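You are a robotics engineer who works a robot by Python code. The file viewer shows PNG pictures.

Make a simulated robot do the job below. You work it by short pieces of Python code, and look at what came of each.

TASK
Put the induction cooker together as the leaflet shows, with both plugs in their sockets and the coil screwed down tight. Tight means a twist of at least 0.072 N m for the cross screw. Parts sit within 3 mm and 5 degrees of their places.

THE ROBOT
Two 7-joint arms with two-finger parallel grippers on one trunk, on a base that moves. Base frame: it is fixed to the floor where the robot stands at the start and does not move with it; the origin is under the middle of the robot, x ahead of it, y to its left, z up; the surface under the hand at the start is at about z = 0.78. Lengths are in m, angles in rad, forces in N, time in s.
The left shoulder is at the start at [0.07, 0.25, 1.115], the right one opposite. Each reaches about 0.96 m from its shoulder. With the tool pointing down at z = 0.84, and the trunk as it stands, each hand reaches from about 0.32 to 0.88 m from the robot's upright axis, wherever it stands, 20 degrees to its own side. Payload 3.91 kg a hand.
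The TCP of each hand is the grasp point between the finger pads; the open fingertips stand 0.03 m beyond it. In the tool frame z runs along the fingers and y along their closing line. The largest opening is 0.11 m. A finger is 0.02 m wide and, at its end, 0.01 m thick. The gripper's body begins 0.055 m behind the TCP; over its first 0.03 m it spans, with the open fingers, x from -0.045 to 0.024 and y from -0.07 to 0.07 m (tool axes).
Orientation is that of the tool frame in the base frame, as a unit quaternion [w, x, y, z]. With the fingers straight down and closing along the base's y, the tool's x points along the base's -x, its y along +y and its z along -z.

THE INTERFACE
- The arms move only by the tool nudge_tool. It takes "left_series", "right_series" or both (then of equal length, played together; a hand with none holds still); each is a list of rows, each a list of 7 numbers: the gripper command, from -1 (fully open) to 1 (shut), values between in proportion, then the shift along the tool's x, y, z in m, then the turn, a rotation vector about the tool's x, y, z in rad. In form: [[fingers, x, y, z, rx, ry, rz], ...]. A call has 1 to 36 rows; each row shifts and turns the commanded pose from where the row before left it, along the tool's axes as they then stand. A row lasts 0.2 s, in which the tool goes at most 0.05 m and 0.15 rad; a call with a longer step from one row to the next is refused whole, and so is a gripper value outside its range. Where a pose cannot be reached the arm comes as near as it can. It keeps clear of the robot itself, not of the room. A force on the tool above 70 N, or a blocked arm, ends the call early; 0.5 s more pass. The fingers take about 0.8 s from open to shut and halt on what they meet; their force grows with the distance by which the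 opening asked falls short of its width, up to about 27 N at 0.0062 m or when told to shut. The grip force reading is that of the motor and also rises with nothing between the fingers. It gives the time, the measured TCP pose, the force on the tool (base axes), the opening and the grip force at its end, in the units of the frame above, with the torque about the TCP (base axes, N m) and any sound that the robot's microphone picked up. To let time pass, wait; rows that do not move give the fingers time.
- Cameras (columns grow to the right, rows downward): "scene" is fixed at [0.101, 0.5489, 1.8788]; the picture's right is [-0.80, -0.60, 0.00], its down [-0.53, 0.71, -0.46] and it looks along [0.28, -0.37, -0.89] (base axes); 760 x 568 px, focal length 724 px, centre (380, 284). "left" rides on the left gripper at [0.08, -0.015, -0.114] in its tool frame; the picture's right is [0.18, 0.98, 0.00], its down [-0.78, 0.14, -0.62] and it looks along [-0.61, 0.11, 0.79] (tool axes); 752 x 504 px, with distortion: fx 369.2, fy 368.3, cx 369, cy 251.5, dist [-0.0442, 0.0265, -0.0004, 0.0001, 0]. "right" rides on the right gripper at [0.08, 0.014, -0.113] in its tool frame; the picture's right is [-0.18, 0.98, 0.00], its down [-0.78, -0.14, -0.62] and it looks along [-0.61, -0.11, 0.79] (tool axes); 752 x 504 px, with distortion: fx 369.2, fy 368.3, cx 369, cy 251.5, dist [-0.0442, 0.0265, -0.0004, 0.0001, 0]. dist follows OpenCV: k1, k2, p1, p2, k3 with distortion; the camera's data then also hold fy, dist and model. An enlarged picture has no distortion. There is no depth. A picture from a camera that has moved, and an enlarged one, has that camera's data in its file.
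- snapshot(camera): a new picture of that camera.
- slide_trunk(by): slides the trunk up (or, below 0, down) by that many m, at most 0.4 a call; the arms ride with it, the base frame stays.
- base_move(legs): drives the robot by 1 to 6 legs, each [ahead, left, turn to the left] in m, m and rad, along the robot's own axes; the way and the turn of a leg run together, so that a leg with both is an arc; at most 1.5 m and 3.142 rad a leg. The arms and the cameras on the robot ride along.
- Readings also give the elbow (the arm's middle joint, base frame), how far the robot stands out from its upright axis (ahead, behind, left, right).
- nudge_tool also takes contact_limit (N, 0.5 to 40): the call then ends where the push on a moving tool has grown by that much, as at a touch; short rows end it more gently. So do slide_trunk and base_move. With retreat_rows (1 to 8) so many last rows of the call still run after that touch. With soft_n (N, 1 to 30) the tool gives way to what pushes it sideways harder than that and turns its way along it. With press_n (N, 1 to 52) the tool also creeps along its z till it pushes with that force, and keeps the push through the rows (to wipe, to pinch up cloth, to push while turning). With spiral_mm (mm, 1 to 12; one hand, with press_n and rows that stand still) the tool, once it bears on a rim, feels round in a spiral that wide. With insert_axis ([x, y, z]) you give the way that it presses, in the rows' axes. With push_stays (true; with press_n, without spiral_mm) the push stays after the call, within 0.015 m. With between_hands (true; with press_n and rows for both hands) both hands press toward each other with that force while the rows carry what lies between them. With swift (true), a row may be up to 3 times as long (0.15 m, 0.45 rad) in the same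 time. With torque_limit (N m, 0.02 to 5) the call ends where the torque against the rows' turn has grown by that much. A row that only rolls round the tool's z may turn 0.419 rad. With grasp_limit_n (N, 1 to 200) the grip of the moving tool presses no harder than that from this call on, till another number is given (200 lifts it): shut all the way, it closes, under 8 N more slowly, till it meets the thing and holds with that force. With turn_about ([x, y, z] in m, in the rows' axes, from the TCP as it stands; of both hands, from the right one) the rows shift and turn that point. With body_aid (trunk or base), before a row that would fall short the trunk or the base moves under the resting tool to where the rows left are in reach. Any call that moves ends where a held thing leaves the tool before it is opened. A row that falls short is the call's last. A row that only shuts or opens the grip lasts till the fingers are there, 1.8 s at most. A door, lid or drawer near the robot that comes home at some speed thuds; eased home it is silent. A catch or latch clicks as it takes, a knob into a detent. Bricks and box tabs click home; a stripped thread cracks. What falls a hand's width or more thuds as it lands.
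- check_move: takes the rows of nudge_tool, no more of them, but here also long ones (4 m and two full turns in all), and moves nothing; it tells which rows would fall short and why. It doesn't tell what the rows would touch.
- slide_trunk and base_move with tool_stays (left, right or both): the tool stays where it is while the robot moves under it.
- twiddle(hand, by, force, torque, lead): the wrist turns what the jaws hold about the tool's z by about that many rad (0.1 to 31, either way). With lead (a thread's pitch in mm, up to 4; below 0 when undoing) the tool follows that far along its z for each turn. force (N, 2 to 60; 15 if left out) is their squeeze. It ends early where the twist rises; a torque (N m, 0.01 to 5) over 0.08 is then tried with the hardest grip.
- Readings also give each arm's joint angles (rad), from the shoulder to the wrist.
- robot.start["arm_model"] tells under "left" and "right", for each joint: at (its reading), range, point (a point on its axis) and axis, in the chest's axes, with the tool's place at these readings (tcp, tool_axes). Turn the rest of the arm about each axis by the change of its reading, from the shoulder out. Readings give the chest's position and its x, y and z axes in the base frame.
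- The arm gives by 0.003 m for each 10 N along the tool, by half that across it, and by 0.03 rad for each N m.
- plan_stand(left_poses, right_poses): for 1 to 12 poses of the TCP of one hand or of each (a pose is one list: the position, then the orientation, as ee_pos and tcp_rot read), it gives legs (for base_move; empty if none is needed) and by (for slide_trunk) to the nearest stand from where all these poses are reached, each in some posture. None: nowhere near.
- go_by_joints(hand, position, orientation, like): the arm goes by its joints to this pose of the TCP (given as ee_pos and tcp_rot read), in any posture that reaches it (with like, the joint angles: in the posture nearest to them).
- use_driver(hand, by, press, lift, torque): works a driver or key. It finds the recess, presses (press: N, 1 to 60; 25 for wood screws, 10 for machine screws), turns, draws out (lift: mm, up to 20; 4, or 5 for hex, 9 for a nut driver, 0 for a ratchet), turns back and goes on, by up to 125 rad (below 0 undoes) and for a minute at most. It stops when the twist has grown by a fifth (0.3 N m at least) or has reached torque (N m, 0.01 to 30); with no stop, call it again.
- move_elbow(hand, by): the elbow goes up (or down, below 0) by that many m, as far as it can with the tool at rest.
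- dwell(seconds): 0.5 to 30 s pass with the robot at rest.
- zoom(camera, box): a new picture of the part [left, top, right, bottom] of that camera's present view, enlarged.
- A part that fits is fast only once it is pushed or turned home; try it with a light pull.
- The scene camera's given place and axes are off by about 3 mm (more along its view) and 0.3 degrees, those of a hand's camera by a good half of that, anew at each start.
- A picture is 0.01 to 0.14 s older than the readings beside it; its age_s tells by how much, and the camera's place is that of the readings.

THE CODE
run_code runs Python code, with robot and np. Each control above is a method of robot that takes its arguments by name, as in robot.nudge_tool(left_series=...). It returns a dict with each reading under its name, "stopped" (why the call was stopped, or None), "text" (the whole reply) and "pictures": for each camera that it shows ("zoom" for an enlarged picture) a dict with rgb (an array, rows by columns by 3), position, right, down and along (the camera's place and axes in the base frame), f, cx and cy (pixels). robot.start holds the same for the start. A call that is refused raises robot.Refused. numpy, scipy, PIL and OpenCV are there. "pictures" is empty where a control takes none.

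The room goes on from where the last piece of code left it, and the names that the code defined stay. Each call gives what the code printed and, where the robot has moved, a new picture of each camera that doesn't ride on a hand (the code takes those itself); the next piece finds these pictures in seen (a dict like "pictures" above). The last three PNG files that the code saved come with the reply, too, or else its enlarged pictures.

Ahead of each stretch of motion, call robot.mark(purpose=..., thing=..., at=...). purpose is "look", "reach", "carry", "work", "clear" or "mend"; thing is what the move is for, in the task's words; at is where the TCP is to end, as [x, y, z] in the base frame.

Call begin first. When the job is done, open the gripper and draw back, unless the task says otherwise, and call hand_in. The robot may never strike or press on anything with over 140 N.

Request:
begin()

```text
The code runs in /workdir/runs/start0.
t: 0.0
left_ee_pos: [0.5261, 0.4732, 1.1064]
left_tcp_rot: [-0.001, -0.001, 1.0, -0.001]
left_force: [-0.7, -0.1, 0.2]
left_torque: [-0.03, -0.02, 0.0]
left_width: 0.1101
left_gripper_force: 0.0
left_joint angles: [1.689, 1.225, -1.227, 1.712, 1.682, -2.012, 0.518]
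left_elbow: [0.2236, 0.6213, 1.1378]
right_ee_pos: [0.5016, 0.0062, 1.0972]
right_tcp_rot: [-0.001, -0.001, 1.0, -0.001]
right_force: [0.2, -0.4, 0.5]
right_torque: [-0.03, 0.0, -0.01]
right_width: 0.11
right_gripper_force: 0.1
right_joint angles: [1.628, 0.262, -1.175, 1.745, -1.438, 1.963, -1.62]
right_elbow: [0.4574, -0.3342, 1.145]
trunk travel left (down, up): [-0.55, 0.39]
robot x, y, heading: [0.0026, 0.001, 0.0]
stands out: [0.582, 0.29, 0.697, 0.405]
chest position: [0.0047, 0.0016, 1.1145]
chest axes: [[1.0, 0.0, -0.0038], [0.0, 1.0, -0.0016], [0.0038, 0.0016, 1.0]]
at 0 s; pictures: scene
```

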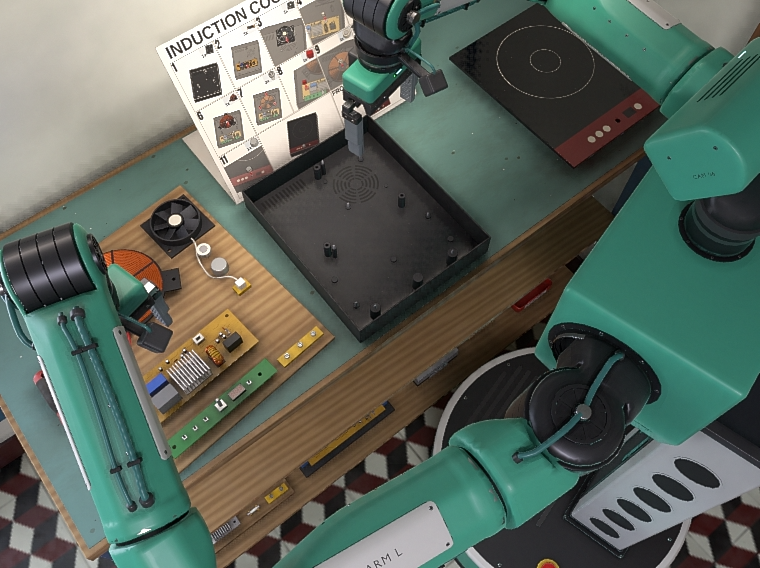

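```python
from PIL import Image
import cv2, os, json
print(robot.start.keys())
print(robot.start['arm_model'])
def save(p,name):
    Image.fromarray(np.asarray(p['rgb']).astype('uint8')).save(name)
r=robot.zoom(camera='scene',box=[150,0,430,210]); print(r['text']); 
for k,v in r['pictures'].items():
    print(k,{a:b for a,b in v.items() if a!='rgb'}, v['rgb'].shape); save(v,'z1.png')
r=robot.snapshot(camera='left'); L0=r['pictures']['left']; save(L0,'l.png'); print({a:b for a,b in L0.items() if a!='rgb'})
r=robot.snapshot(camera='right'); R0=r['pictures']['right']; save(R0,'r.png'); print({a:b for a,b in R0.items() if a!='rgb'})
```

```text
dict_keys(['stopped', 'text', 't', 'left_ee_pos', 'left_tcp_rot', 'left_force', 'left_torque', 'left_width', 'left_gripper_force', 'left_joint angles', 'left_elbow', 'right_ee_pos', 'right_tcp_rot', 'right_force', 'right_torque', 'right_width', 'right_gripper_force', 'right_joint angles', 'right_elbow', 'trunk travel left (down, up)', 'robot x, y, heading', 'stands out', 'chest position', 'chest axes', 'pictures', 'arm_model'])
{'left': {'at': [1.68896, 1.22574, -1.22714, 1.71269, 1.68162, -2.01219, 0.51889], 'range': [[-1.15192, 2.96706], [-0.40143, 2.56563], [-2.56563, 2.56563], [0.03491, 2.51327], [-2.86234, 2.86234], [-2.00713, 2.00713], [-3.00197, 3.00197]], 'point': [[0.0658, 0.1726, 0.0009], [0.0658, 0.2482, 0.001], [0.1061, 0.3611, 0.0061], [0.2169, 0.6182, 0.0269], [0.3185, 0.5828, 0.08], [0.5154, 0.4698, 0.1885], [0.5158, 0.4699, 0.1335]], 'axis': [[0.0, -1.0, -0.0016], [-0.1216, -0.0016, 0.9926], [-0.3357, -0.941, -0.0427], [0.4293, -0.1125, -0.8961], [-0.7825, 0.4491, -0.4312], [-0.4957, -0.8685, -0.0049], [-0.0064, -0.002, 1.0]], 'slides': [False, False, False, False, False, False, False], 'tcp': [0.5166, 0.4702, -0.0015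], 'tool_axes': [[-1.0, -0.0003, -0.0064], [-0.0003, 1.0, 0.002], [0.0064, 0.002, -1.0]]}, 'right': {'at': [1.62804, 0.2611, -1.17373, 1.74585, -1.43902, 1.96419, -1.61984], 'range': [[-1.15192, 2.96706], [-0.40143, 2.56563], [-2.56563, 2.56563], [0.03491, 2.51327], [-2.86234, 2.86234], [-2.00713, 2.00713], [-3.00197, 3.00197]], 'point': [[0.0658, -0.1762, 0.0003], [0.0658, -0.2518, 0.0002], [0.1815, -0.2828, 0.0072], [0.4558, -0.3373, 0.0316], [0.4806, -0.2302, 0.0798], [0.4914, 0.0017, 0.1768], [0.4917, 0.0019, 0.1218]], 'axis': [[0.0, -1.0, -0.0016], [0.0611, 0.0016, -0.9981], [0.9643, -0.2582, 0.0586], [-0.1559, -0.375, 0.9138], [0.0428, 0.9217, 0.3856], [-0.9988, 0.0491, -0.0064], [0.0065, 0.0022, -1.0]], 'slides': [False, False, False, False, False, False, False], 'tcp': [0.4926, 0.0022, -0.0131], 'tool_axes': [[-1.0, 0.0, -0.0065], [0.0, 1.0, 0.0022], [0.0065, 0.0022, -1.0]]}}
2.70 times; it has an f, cx and cy of its own
zoom {'position': array([0.101 , 0.5489, 1.8788]), 'right': array([-0.7986, -0.6019,  0.    ]), 'down': array([-0.5346,  0.7094, -0.4592]), 'along': array([ 0.2764, -0.3667, -0.8883]), 'f': 1958.4, 'cx': 623.4, 'cy': 768.2, 'age_s': 0.066} (568, 760, 3)
{'position': array([0.4459, 0.4608, 1.2199]), 'right': array([-0.1788,  0.9839, -0.0019]), 'down': array([0.7757, 0.1422, 0.6149]), 'along': array([ 0.6053,  0.1085, -0.7885]), 'f': 369.2, 'cx': 369.0, 'cy': 251.5, 'fy': 368.3, 'dist': array([-0.0442,  0.0265, -0.0004,  0.0001,  0.    ]), 'model': 'radial', 'age_s': 0.027}
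{'position': array([0.4224, 0.0216, 1.211 ]), 'right': array([ 0.178 ,  0.984 , -0.0015]), 'down': array([ 0.7773, -0.1396,  0.6134]), 'along': array([ 0.6034, -0.1104, -0.7898]), 'f': 369.2, 'cx': 369.0, 'cy': 251.5, 'fy': 368.3, 'dist': array([-0.0442,  0.0265, -0.0004,  0.0001,  0.    ]), 'model': 'radial', 'age_s': 0.039}
at 0 s; pictures: z1.png, l.png, r.png
```

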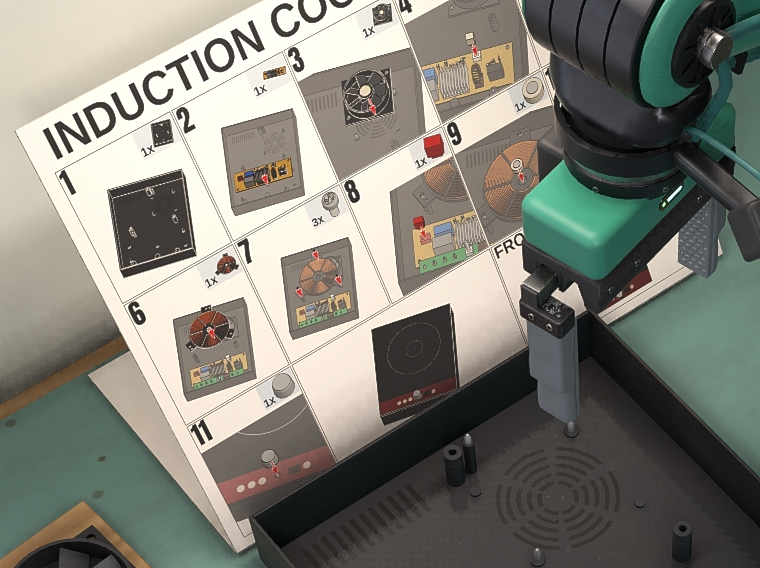

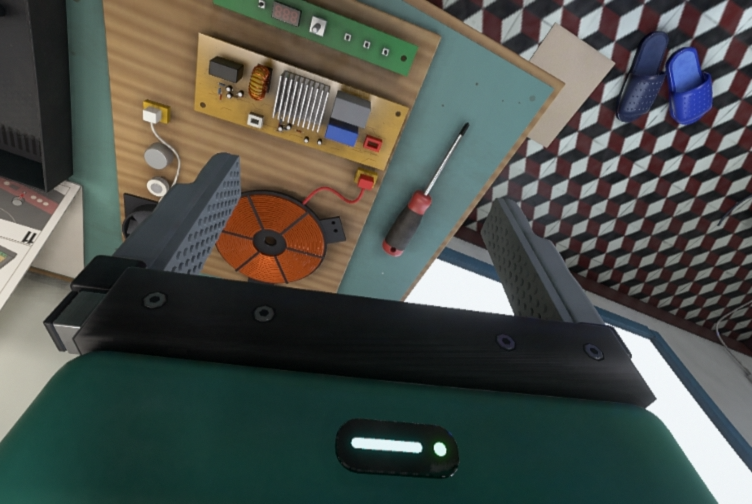

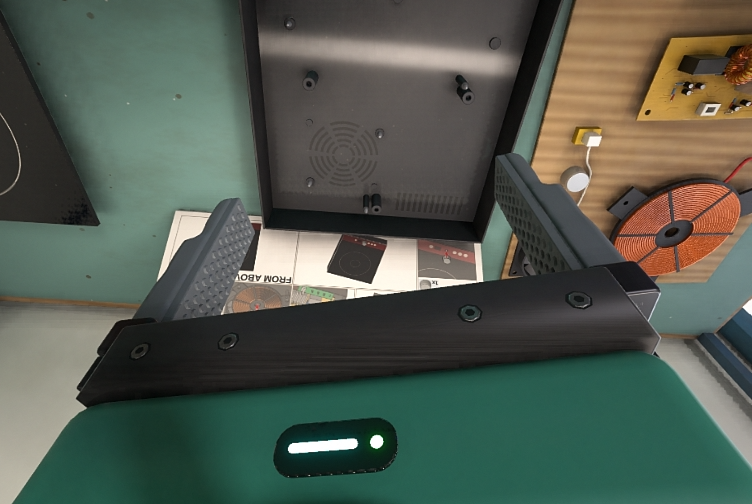

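```python
def zm(cam,box,name=None):
    r=robot.zoom(camera=cam,box=[float(b) for b in box]); p=r['pictures']['zoom']
    if name: save(p,name)
    return p
zm('scene',[165,20,280,106],'z1.png'); zm('scene',[250,0,365,86],'z2.png'); zm('scene',[190,70,305,156],'z3.png')
```

```text
at 0 s; pictures: z1.png, z2.png, z3.png
```

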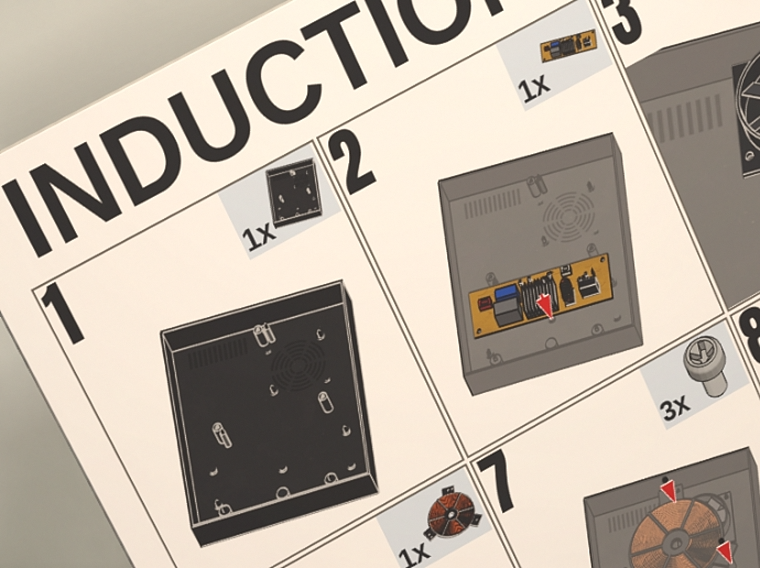

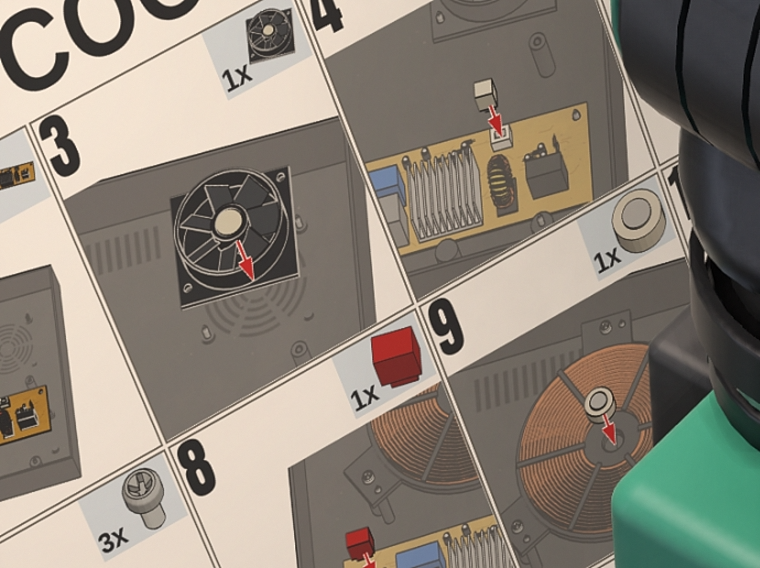

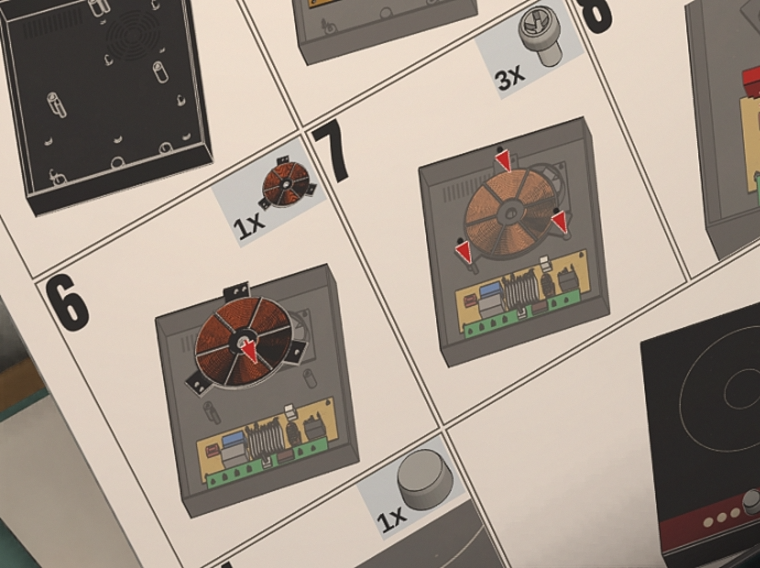

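```python
zm('scene',[270,35,385,121],'z1.png'); zm('scene',[210,110,335,204],'z2.png'); zm('right',[150,200,490,330],'z3.png')
```

```text
at 0 s; pictures: z1.png, z2.png, z3.png
```

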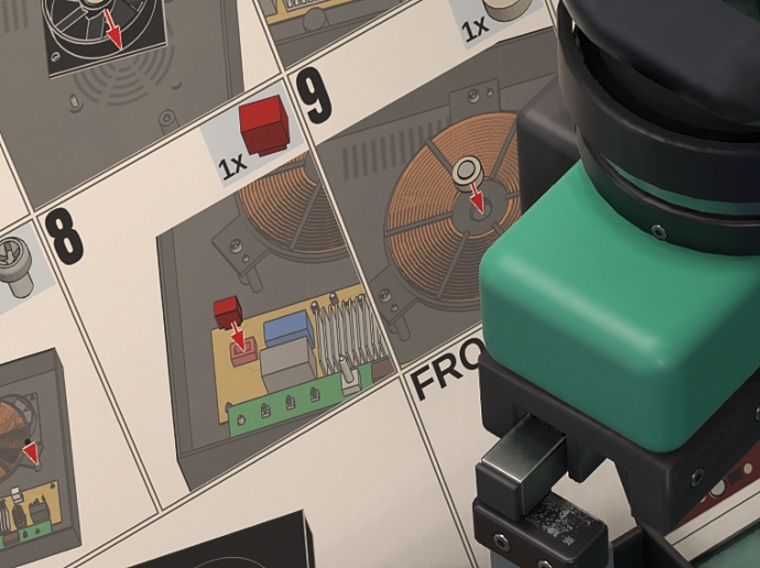

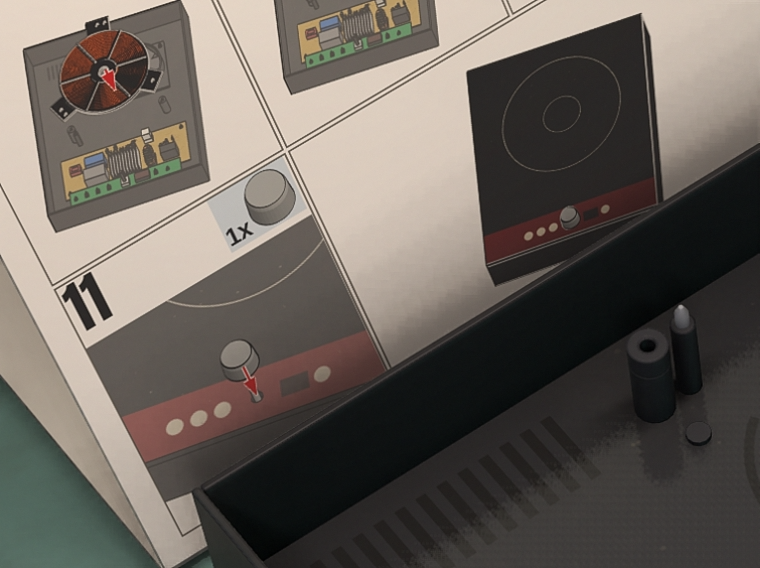

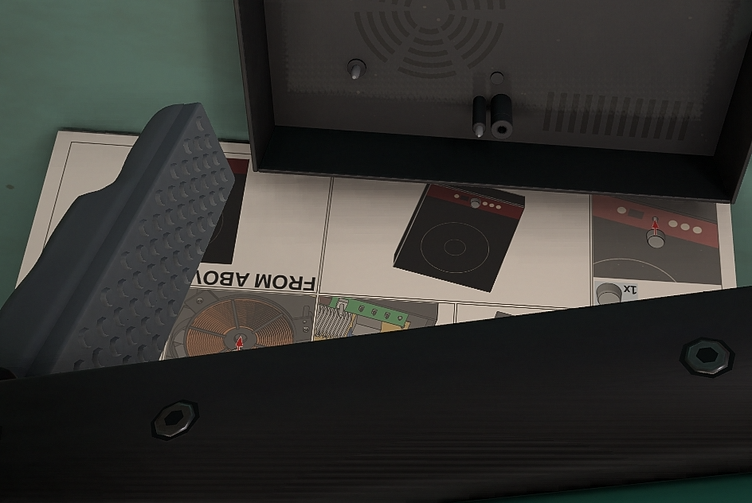

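```python
zm('scene',[110,180,290,315],'z1.png'); zm('scene',[130,300,350,465],'z2.png'); zm('scene',[220,110,520,345],'z3.png')
```

```text
at 0 s; pictures: z1.png, z2.png, z3.png
```

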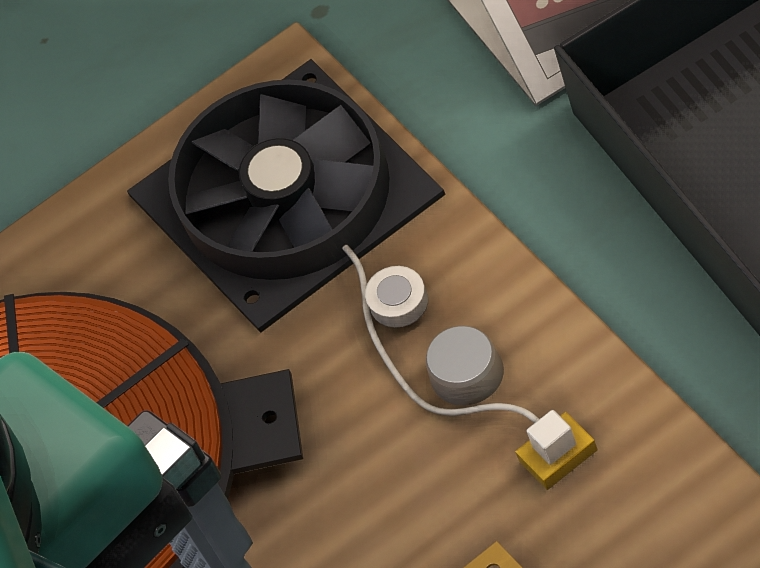

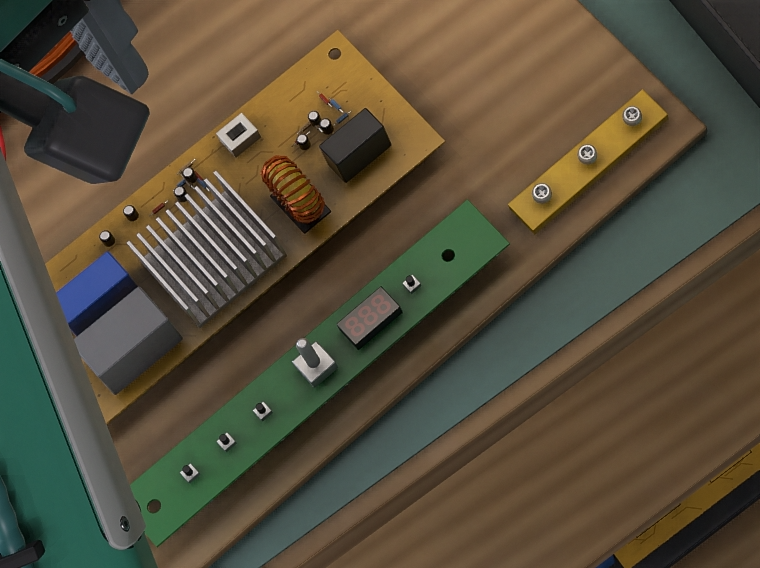

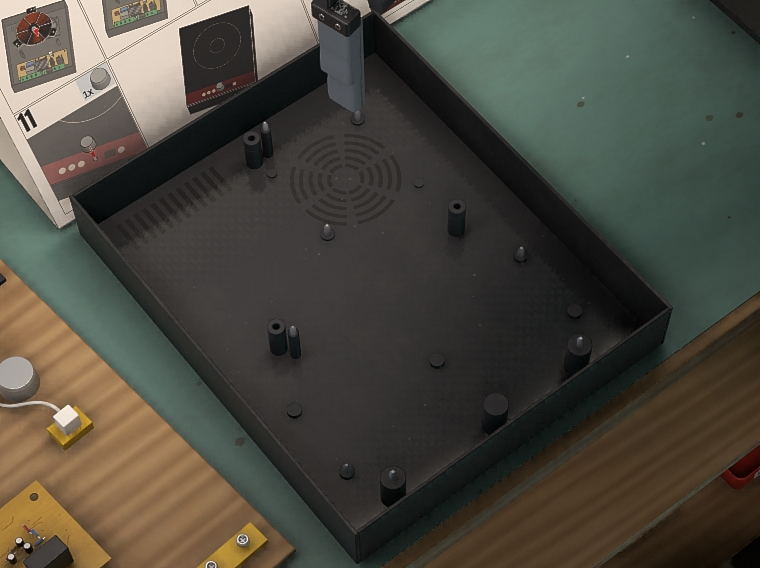

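```python
zm('left',[180,0,440,174],'z1.png'); zm('left',[110,90,430,304],'z2.png'); zm('scene',[440,0,680,180],'z3.png')
```

```text
at 0 s; pictures: z1.png, z2.png, z3.png
```

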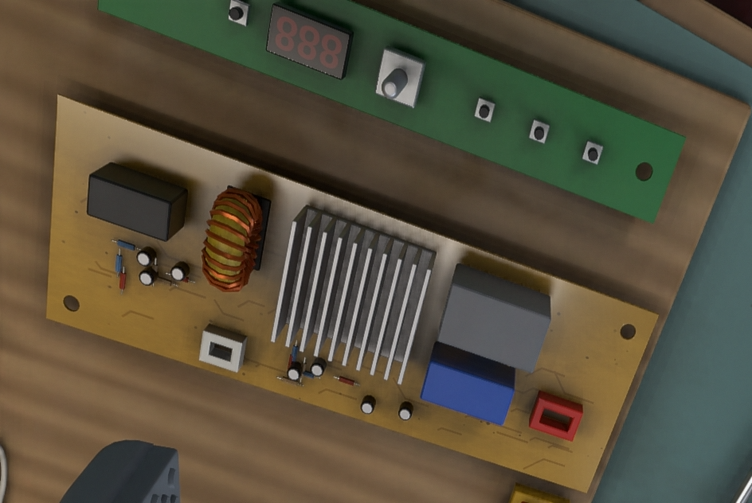

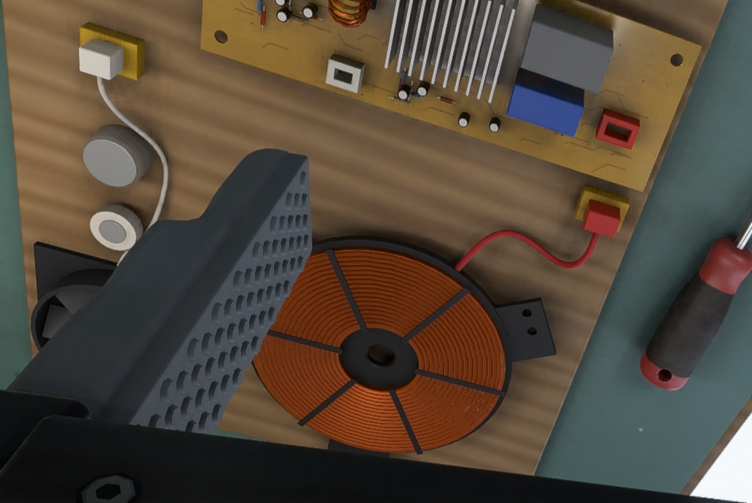

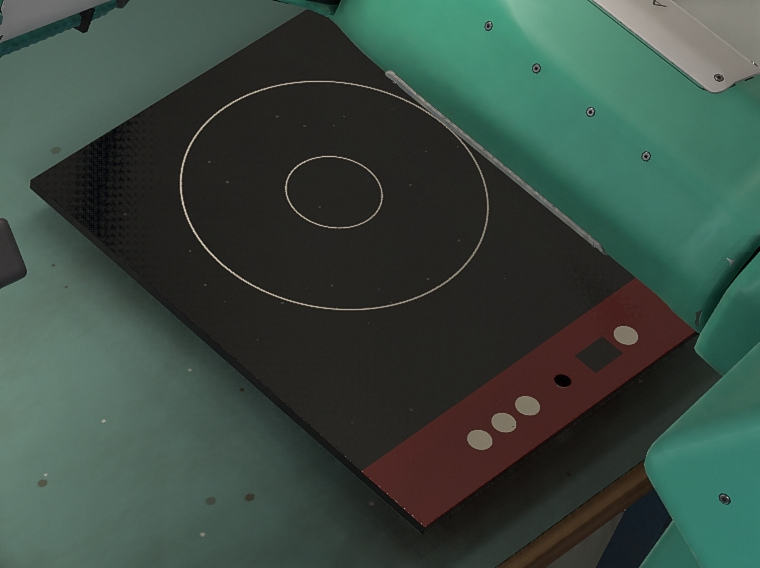

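```python
zm('left',[330,110,560,264],'z1.png'); zm('right',[230,0,590,241],'z2.png'); zm('right',[500,20,752,290],'z3.png')
```

```text
at 0 s; pictures: z1.png, z2.png, z3.png
```

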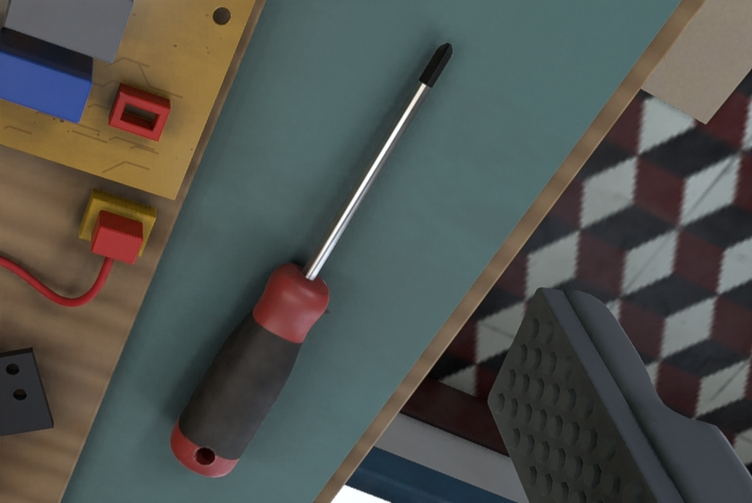

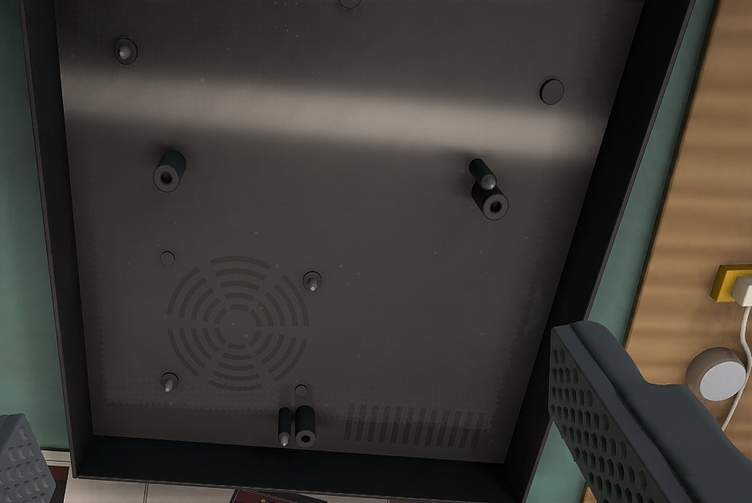

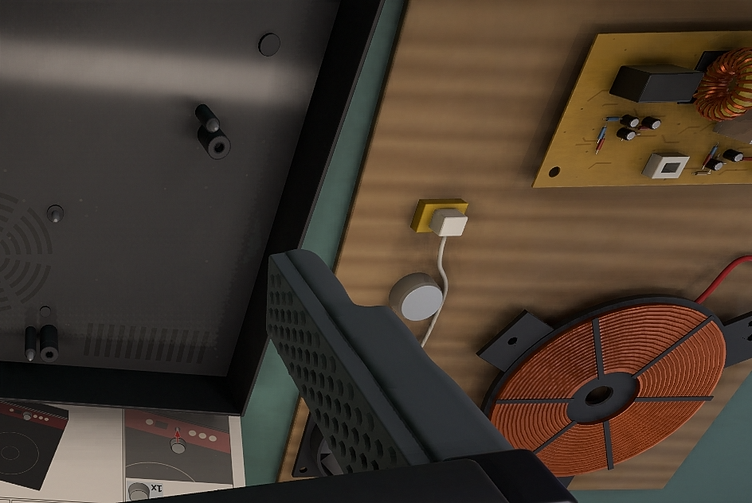

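```python
from scipy.spatial.transform import Rotation as Rot
from PIL import ImageDraw, ImageFont
np.set_printoptions(precision=4,suppress=True,linewidth=160)
def axes(p):
    M=np.array([p['right'],p['down'],p['along']],float).T
    U,_,Vt=np.linalg.svd(M); return U@Vt
def ray(p,u,v):
    if 'dist' in p and p['dist'] is not None:
        K=np.array([[p['f'],0,p['cx']],[0,p['fy'],p['cy']],[0,0,1]])
        x,y=cv2.undistortPoints(np.array([[[u,v]]],float),K,np.array(p['dist']))[0,0]
    else:
        x,y=(u-p['cx'])/p['f'],(v-p['cy'])/p.get('fy',p['f'])
    d=axes(p)@np.array([x,y,1.]); return np.array(p['position'],float),d/np.linalg.norm(d)
def hit(p,u,v,z):
    o,d=ray(p,u,v); return o+d*(z-o[2])/d[2]
def proj(p,X):
    X=np.asarray(X,float); c=(X-np.array(p['position']))@axes(p)
    x,y=c[...,0]/c[...,2],c[...,1]/c[...,2]
    if 'dist' in p and p['dist'] is not None:
        k1,k2,p1,p2,k3=p['dist']; r2=x*x+y*y; s=1+k1*r2+k2*r2*r2+k3*r2**3
        x,y=x*s+2*p1*x*y+p2*(r2+2*x*x), y*s+p1*(r2+2*y*y)+2*p2*x*y
    return np.stack([p['f']*x+p['cx'],p.get('fy',p['f'])*y+p['cy']],-1)
def tri(obs):
    A=np.zeros((3,3));b=np.zeros(3);rs=[ray(*o) for o in obs]
    for o,d in rs:
        M=np.eye(3)-np.outer(d,d);A+=M;b+=M@o
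    X=np.linalg.solve(A,b)
    return X,[round(1000*np.linalg.norm(np.cross(X-o,d)),1) for o,d in rs]
def snap(cam):
    return robot.snapshot(camera=cam)['pictures'][cam]
def nodist(p):
    return {k:v for k,v in p.items() if k not in('dist',)}
def zat(cam,X,k=6,name=None,p=None):
    p=p or snap(cam); H,W=p['rgb'].shape[:2]
    u,v=proj(p,X); w,h=W/k,H/k
    l=min(max(u-w/2,0),W-w); t=min(max(v-h/2,0),H-h)
    return zm(cam,[l,t,l+w,t+h],name)
def tiles(cam,box,k):
    p=snap(cam); H,W=p['rgb'].shape[:2]; w,h=W/k,H/k; out=[]
    nx=max(1,int(np.ceil((box[2]-box[0]-w)/(w*0.85)))+1); ny=max(1,int(np.ceil((box[3]-box[1]-h)/(h*0.85)))+1)
    for l in np.linspace(box[0],max(box[0],box[2]-w),nx):
        for t in np.linspace(box[1],max(box[1],box[3]-h),ny):
            l=min(l,W-w);t=min(t,H-h)
            out.append(zm(cam,[l,t,l+w,t+h]))
    return out
def ortho(ps,z,cx,cy,half,name=None,N=900,grid=0.01,gain=1.0,marks=(),gamma=1.0):
    # top view: up = +x, left = +y
    if isinstance(ps,dict): ps=[ps]
    s=2*half/N
    ii,jj=np.mgrid[0:N,0:N]
    X=np.stack([cx+half-(ii+.5)*s,cy+half-(jj+.5)*s,np.full(ii.shape,z)],-1)
    out=np.zeros((N,N,3),np.float32);best=np.zeros((N,N))
    for p in ps:
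        uv=proj(p,X).astype(np.float32);H,W=p['rgb'].shape[:2]
        m=np.minimum(np.minimum(uv[...,0],W-1-uv[...,0]),np.minimum(uv[...,1],H-1-uv[...,1]))
        if m.max()<=0: continue
        im=cv2.remap(np.asarray(p['rgb']).astype(np.float32),uv[...,0]-PO,uv[...,1]-PO,cv2.INTER_LINEAR)
        sel=m>best; out[sel]=im[sel]; best[sel]=m[sel]
    out=255*np.clip(out*gain/255,0,1)**gamma
    im=Image.fromarray(out.astype('uint8'))
    if name:
        im2=im.convert('RGBA'); ov=Image.new('RGBA',im.size,(0,0,0,0)); d=ImageDraw.Draw(ov)
        if grid:
            for x in np.arange(np.ceil((cx-half)/grid),np.floor((cx+half)/grid)+1)*grid:
                i=(cx+half-x)/s; d.line([(0,i),(N,i)],fill=(0,255,255,70)); d.text((2,i),'%.3f'%x,fill=(255,255,0,255))
            for y in np.arange(np.ceil((cy-half)/grid),np.floor((cy+half)/grid)+1)*grid:
                j=(cy+half-y)/s; d.line([(j,0),(j,N)],fill=(0,255,255,70)); d.text((j+1,2),'%.3f'%y,fill=(255,255,0,255))
        for m in marks:
            i=(cx+half-m[0])/s;j=(cy+half-m[1])/s
            d.line([(j-6,i),(j+6,i)],fill=(255,0,255,255));d.line([(j,i-6),(j,i+6)],fill=(255,0,255,255))
        Image.alpha_composite(im2,ov).convert('RGB').save(name)
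    return out
PO=0.5
S0=snap('scene')
ST=tiles('scene',[0,0,700,480],5)
LT=tiles('left',[0,0,560,310],4)
RT=tiles('right',[0,0,752,330],4)
print(len(ST),len(LT),len(RT))
# main board corner hole (far right)
print('hole',tri([(S0,130+335/760*220,300+53/568*165),(L0,180+71/752*260,303/504*174),(R0,500+554/752*403-75,20+172/504*270)]))
print(tri([(S0,130+335/760*220,300+53/568*165),(L0,203,105),(R0,647,112)]))
print(tri([(L0,203,105),(R0,647,112)]))
ortho(ST,0.79,0.55,0.2,0.5,'o1.png',N=1100,grid=0.05)
```

```text
30 12 15
hole (array([0.576 , 0.321 , 0.8656]), [np.float64(6.4), np.float64(5.5), np.float64(6.4)])
(array([0.5991, 0.3006, 0.8011]), [np.float64(2.6), np.float64(1.7), np.float64(0.9)])
(array([0.5978, 0.3001, 0.8008]), [np.float64(0.4), np.float64(0.4)])
at 0 s; pictures: o1.png
```

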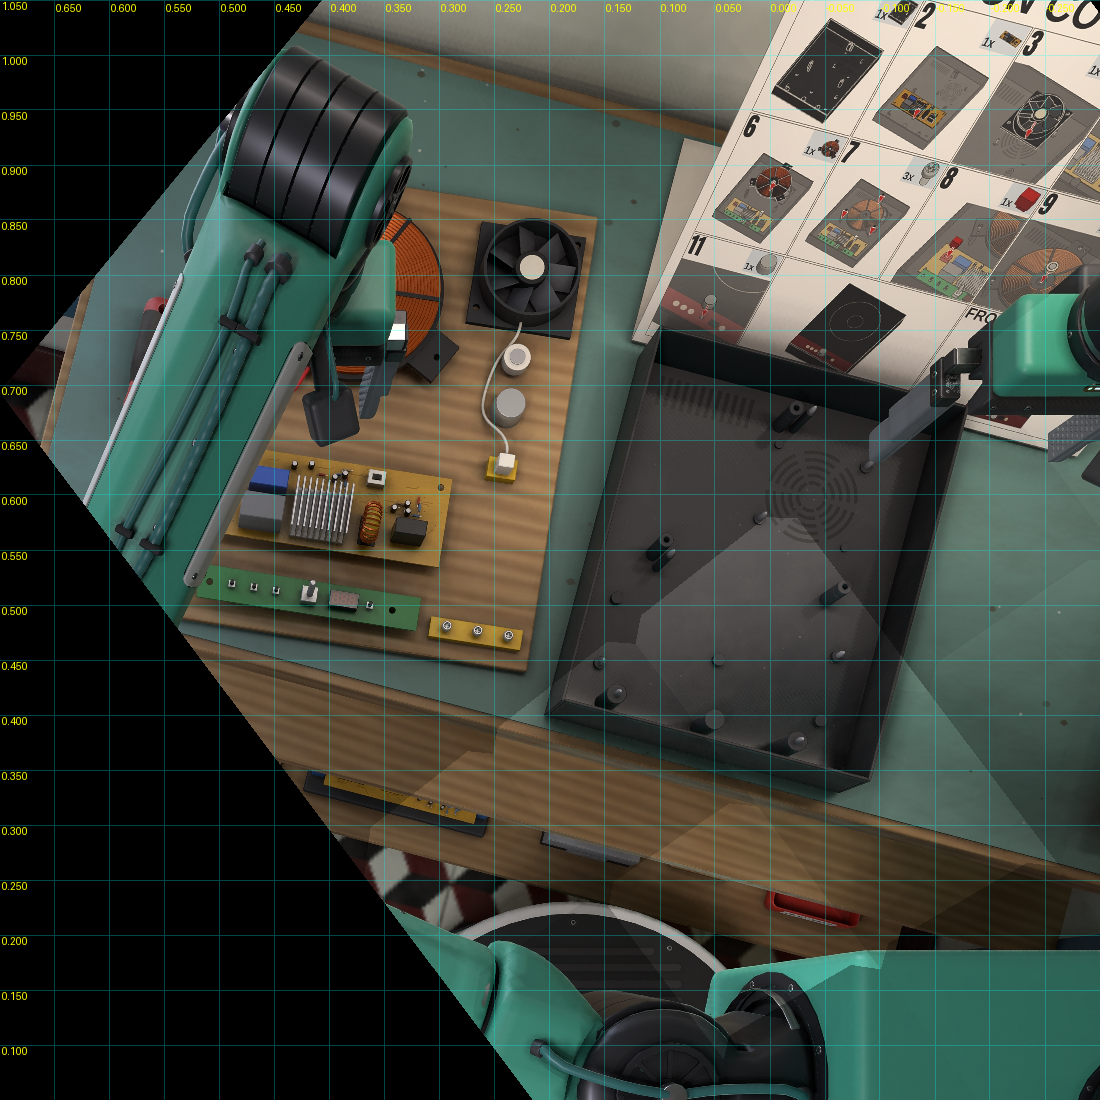

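```python
V={}
def ov(key,ps,z,cx,cy,half,N=900,**k):
    if isinstance(ps,dict): ps=[ps]
    ortho(ps,z,cx,cy,half,key+'.png',N=N,**k)
    V[key]=dict(o=np.array(ps[0]['position'],float),z=z,cx=cx,cy=cy,half=half,N=N)
def vp(key,j,i,z=None):
    v=V[key]; s=2*v['half']/v['N']
    X=np.array([v['cx']+v['half']-i*s,v['cy']+v['half']-j*s,v['z']])
    if z is not None:
        d=X-v['o']; X=v['o']+d*(z-v['o'][2])/d[2]
    return X
def tv(*obs):
    A=np.zeros((3,3));b=np.zeros(3);rs=[]
    for k,j,i in obs:
        o=V[k]['o'];d=vp(k,j,i)-o;d/=np.linalg.norm(d);rs.append((o,d))
        M=np.eye(3)-np.outer(d,d);A+=M;b+=M@o
    X=np.linalg.solve(A,b)
    return X,[float(round(1000*np.linalg.norm(np.cross(X-o,d)),1)) for o,d in rs]
ov('a',ST,0.8,0.56,0.39,0.16,N=960,grid=0.02)
ov('b',LT,0.8,0.56,0.39,0.16,N=960,grid=0.02)
ov('c',RT,0.8,0.56,0.39,0.16,N=960,grid=0.02)
```

```text
at 0 s; pictures: a.png, b.png, c.png
```

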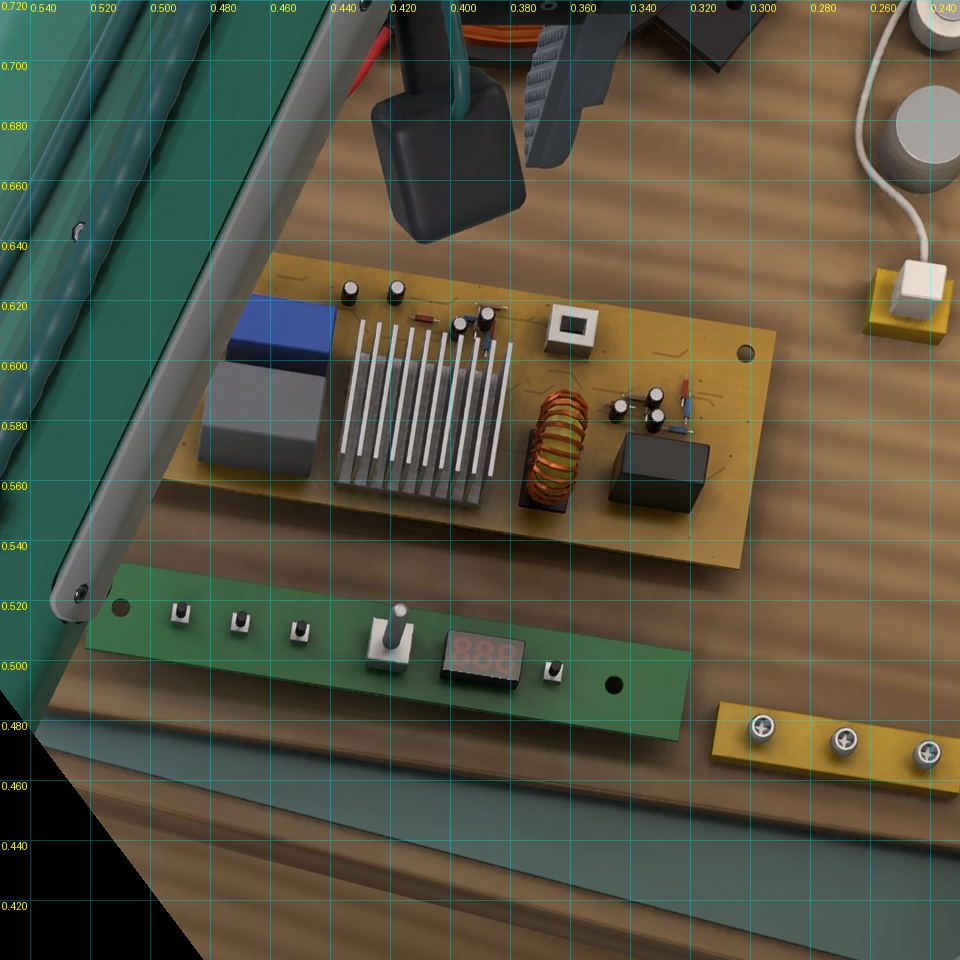

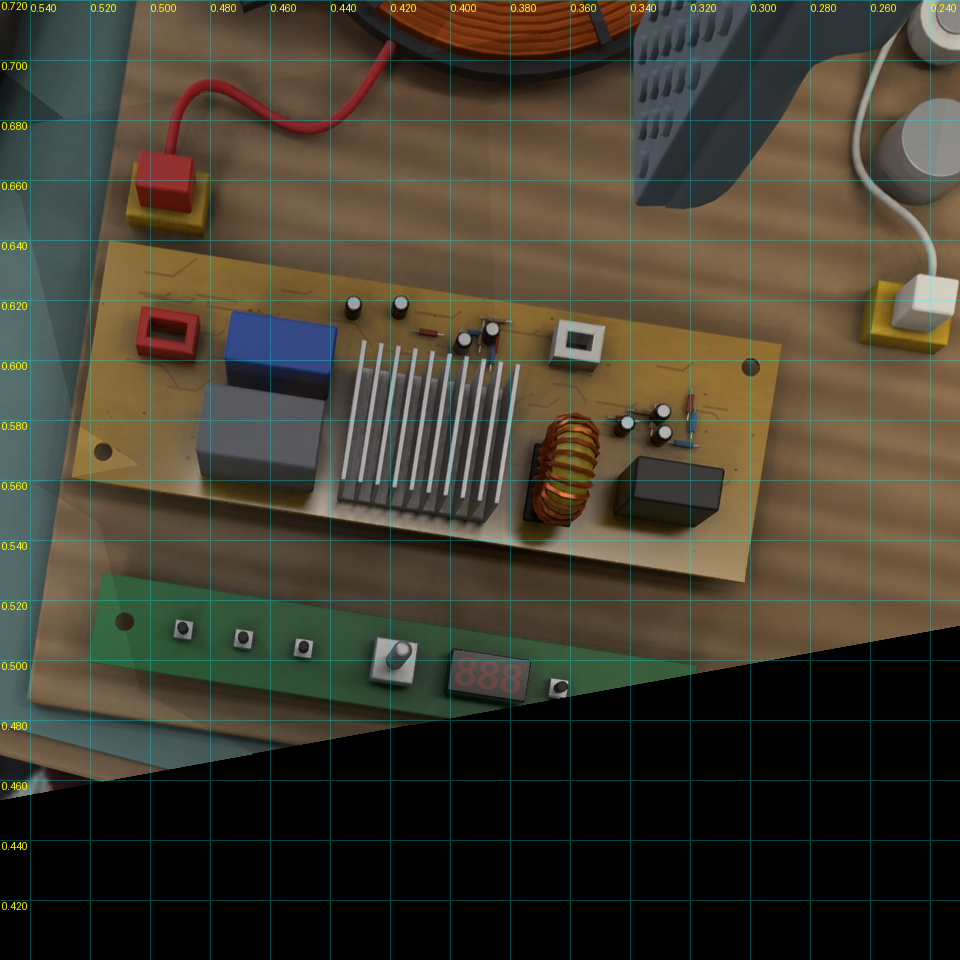

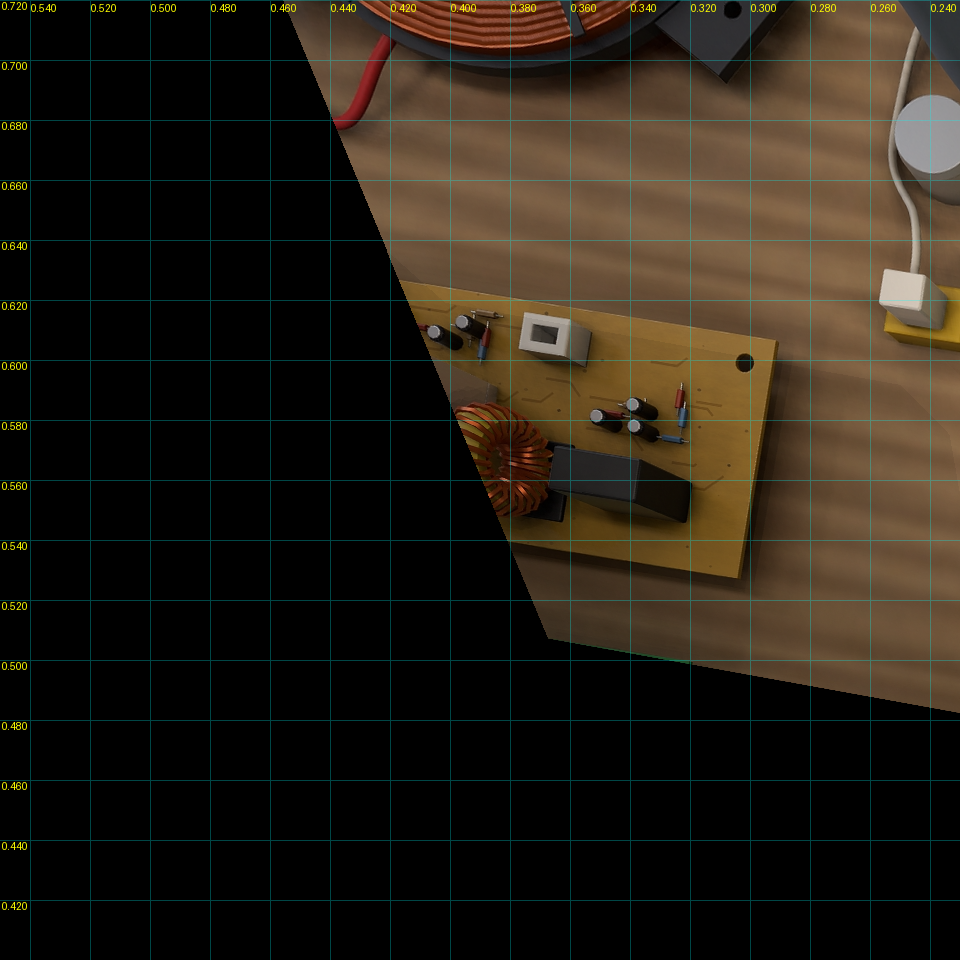

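```python
print('hole',tv(('b',751,367),('c',745,362)), tv(('a',746,353),('b',751,367),('c',745,362)))
print('corner',tv(('b',781,345),('c',778,341)),tv(('b',745,582),('c',741,578)))
print('sock top corner',tv(('b',604,323),('c',571,319)),tv(('b',557,319),('c',526,313)))
print('blk top',tv(('b',723,467),('c',641,459)))
print('plug top',tv(('b',957,279),('c',926,275)),tv(('b',914,274),('c',886,269)))
print('knob top',tv(('b',941,137),('c',933,134)))
print('heatsink top', tv(('a',511,344),('b',517,365)), 'bottom',tv(('a',481,506),('b',485,522)))
print('shaft top',tv(('a',400,610),('b',403,649)))
ov('d',ST,0.785,0.54,0.02,0.22,N=1100,grid=0.02,gamma=0.7)
ov('e',RT,0.785,0.54,0.02,0.22,N=1100,grid=0.02,gamma=0.7)
```

```text
hole (array([0.5977, 0.3002, 0.8019]), [0.7, 0.7]) (array([0.599 , 0.3009, 0.8019]), [2.5, 2.0, 0.6])
corner (array([0.6053, 0.2899, 0.801 ]), [0.6, 0.6]) (array([0.5264, 0.3021, 0.8013]), [0.6, 0.6])
sock top corner (array([0.6087, 0.3513, 0.8101]), [0.3, 0.3]) (array([0.6106, 0.3664, 0.8094]), [0.6, 0.6])
blk top (array([0.558 , 0.3177, 0.8242]), [0.5, 0.5])
plug top (array([0.6232, 0.2362, 0.8096]), [0.3, 0.3]) (array([0.6254, 0.2497, 0.8087]), [0.5, 0.5])
knob top (array([0.6734, 0.2376, 0.8025]), [0.4, 0.4])
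heatsink top (array([0.5753, 0.39  , 0.864 ]), [0.3, 0.3]) bottom (array([0.5387, 0.3939, 0.8304]), [0.3, 0.3])
shaft top (array([0.4965, 0.4222, 0.8522]), [0.9, 0.9])
at 0 s; pictures: d.png, e.png
```

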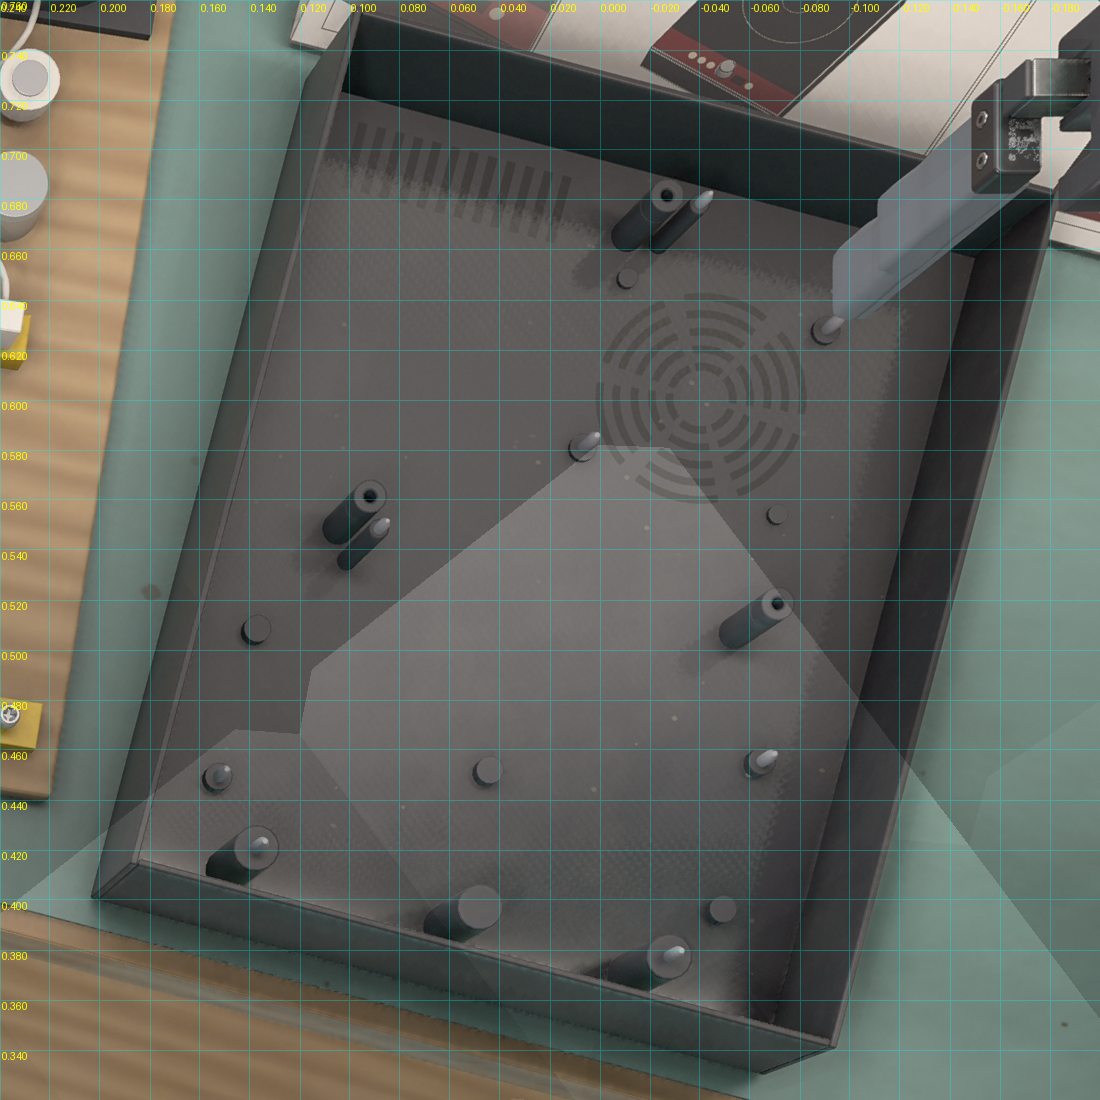

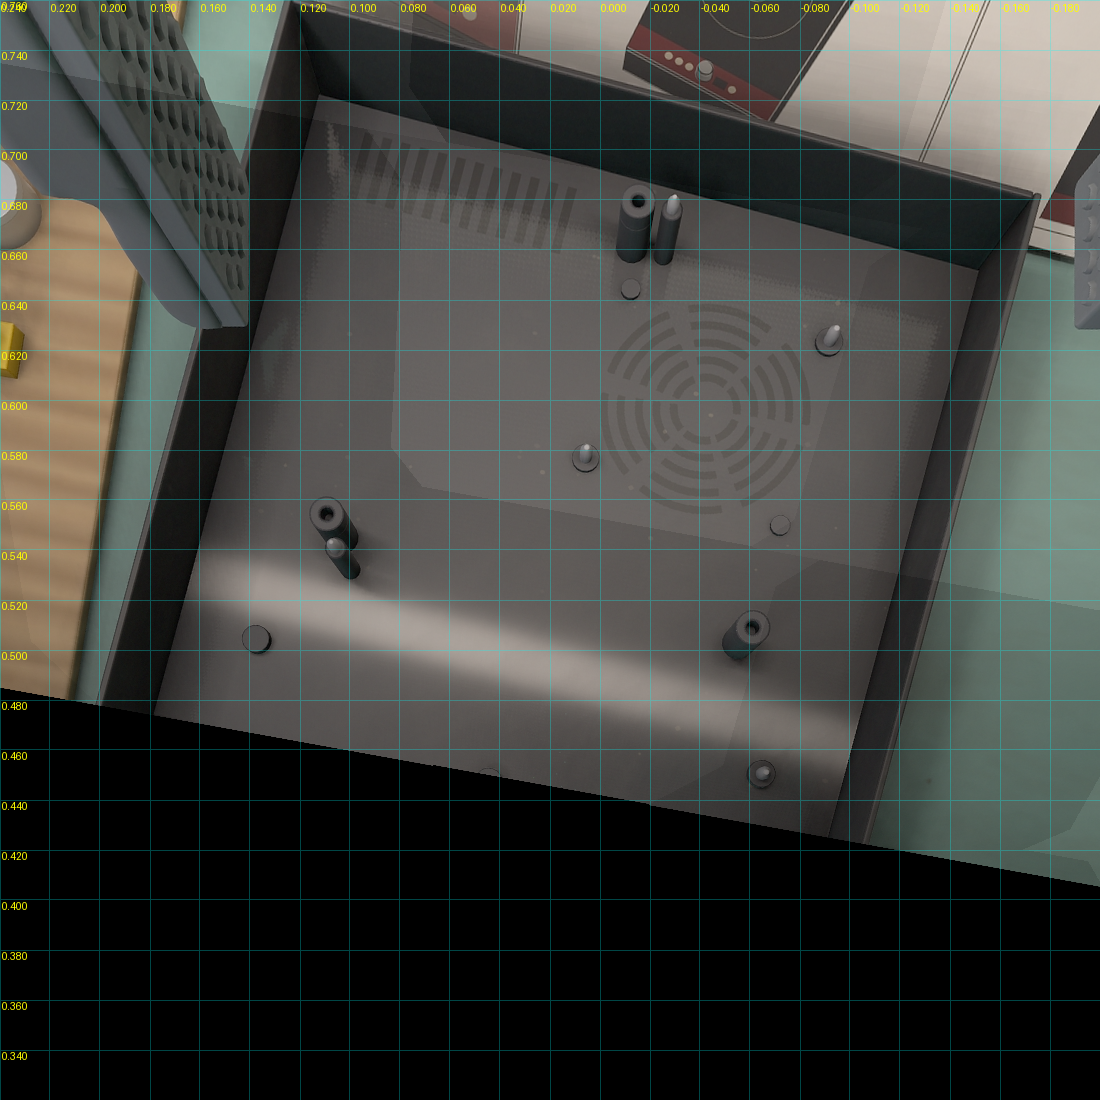

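```python
ov('f',ST,0.79,0.75,0.33,0.19,N=1100,grid=0.02,gamma=0.8)
ov('g',LT,0.79,0.75,0.33,0.19,N=1100,grid=0.02,gamma=0.8)
ov('h',RT,0.79,0.75,0.33,0.19,N=1100,grid=0.02,gamma=0.8)
```

```text
at 0 s; pictures: f.png, g.png, h.png
```

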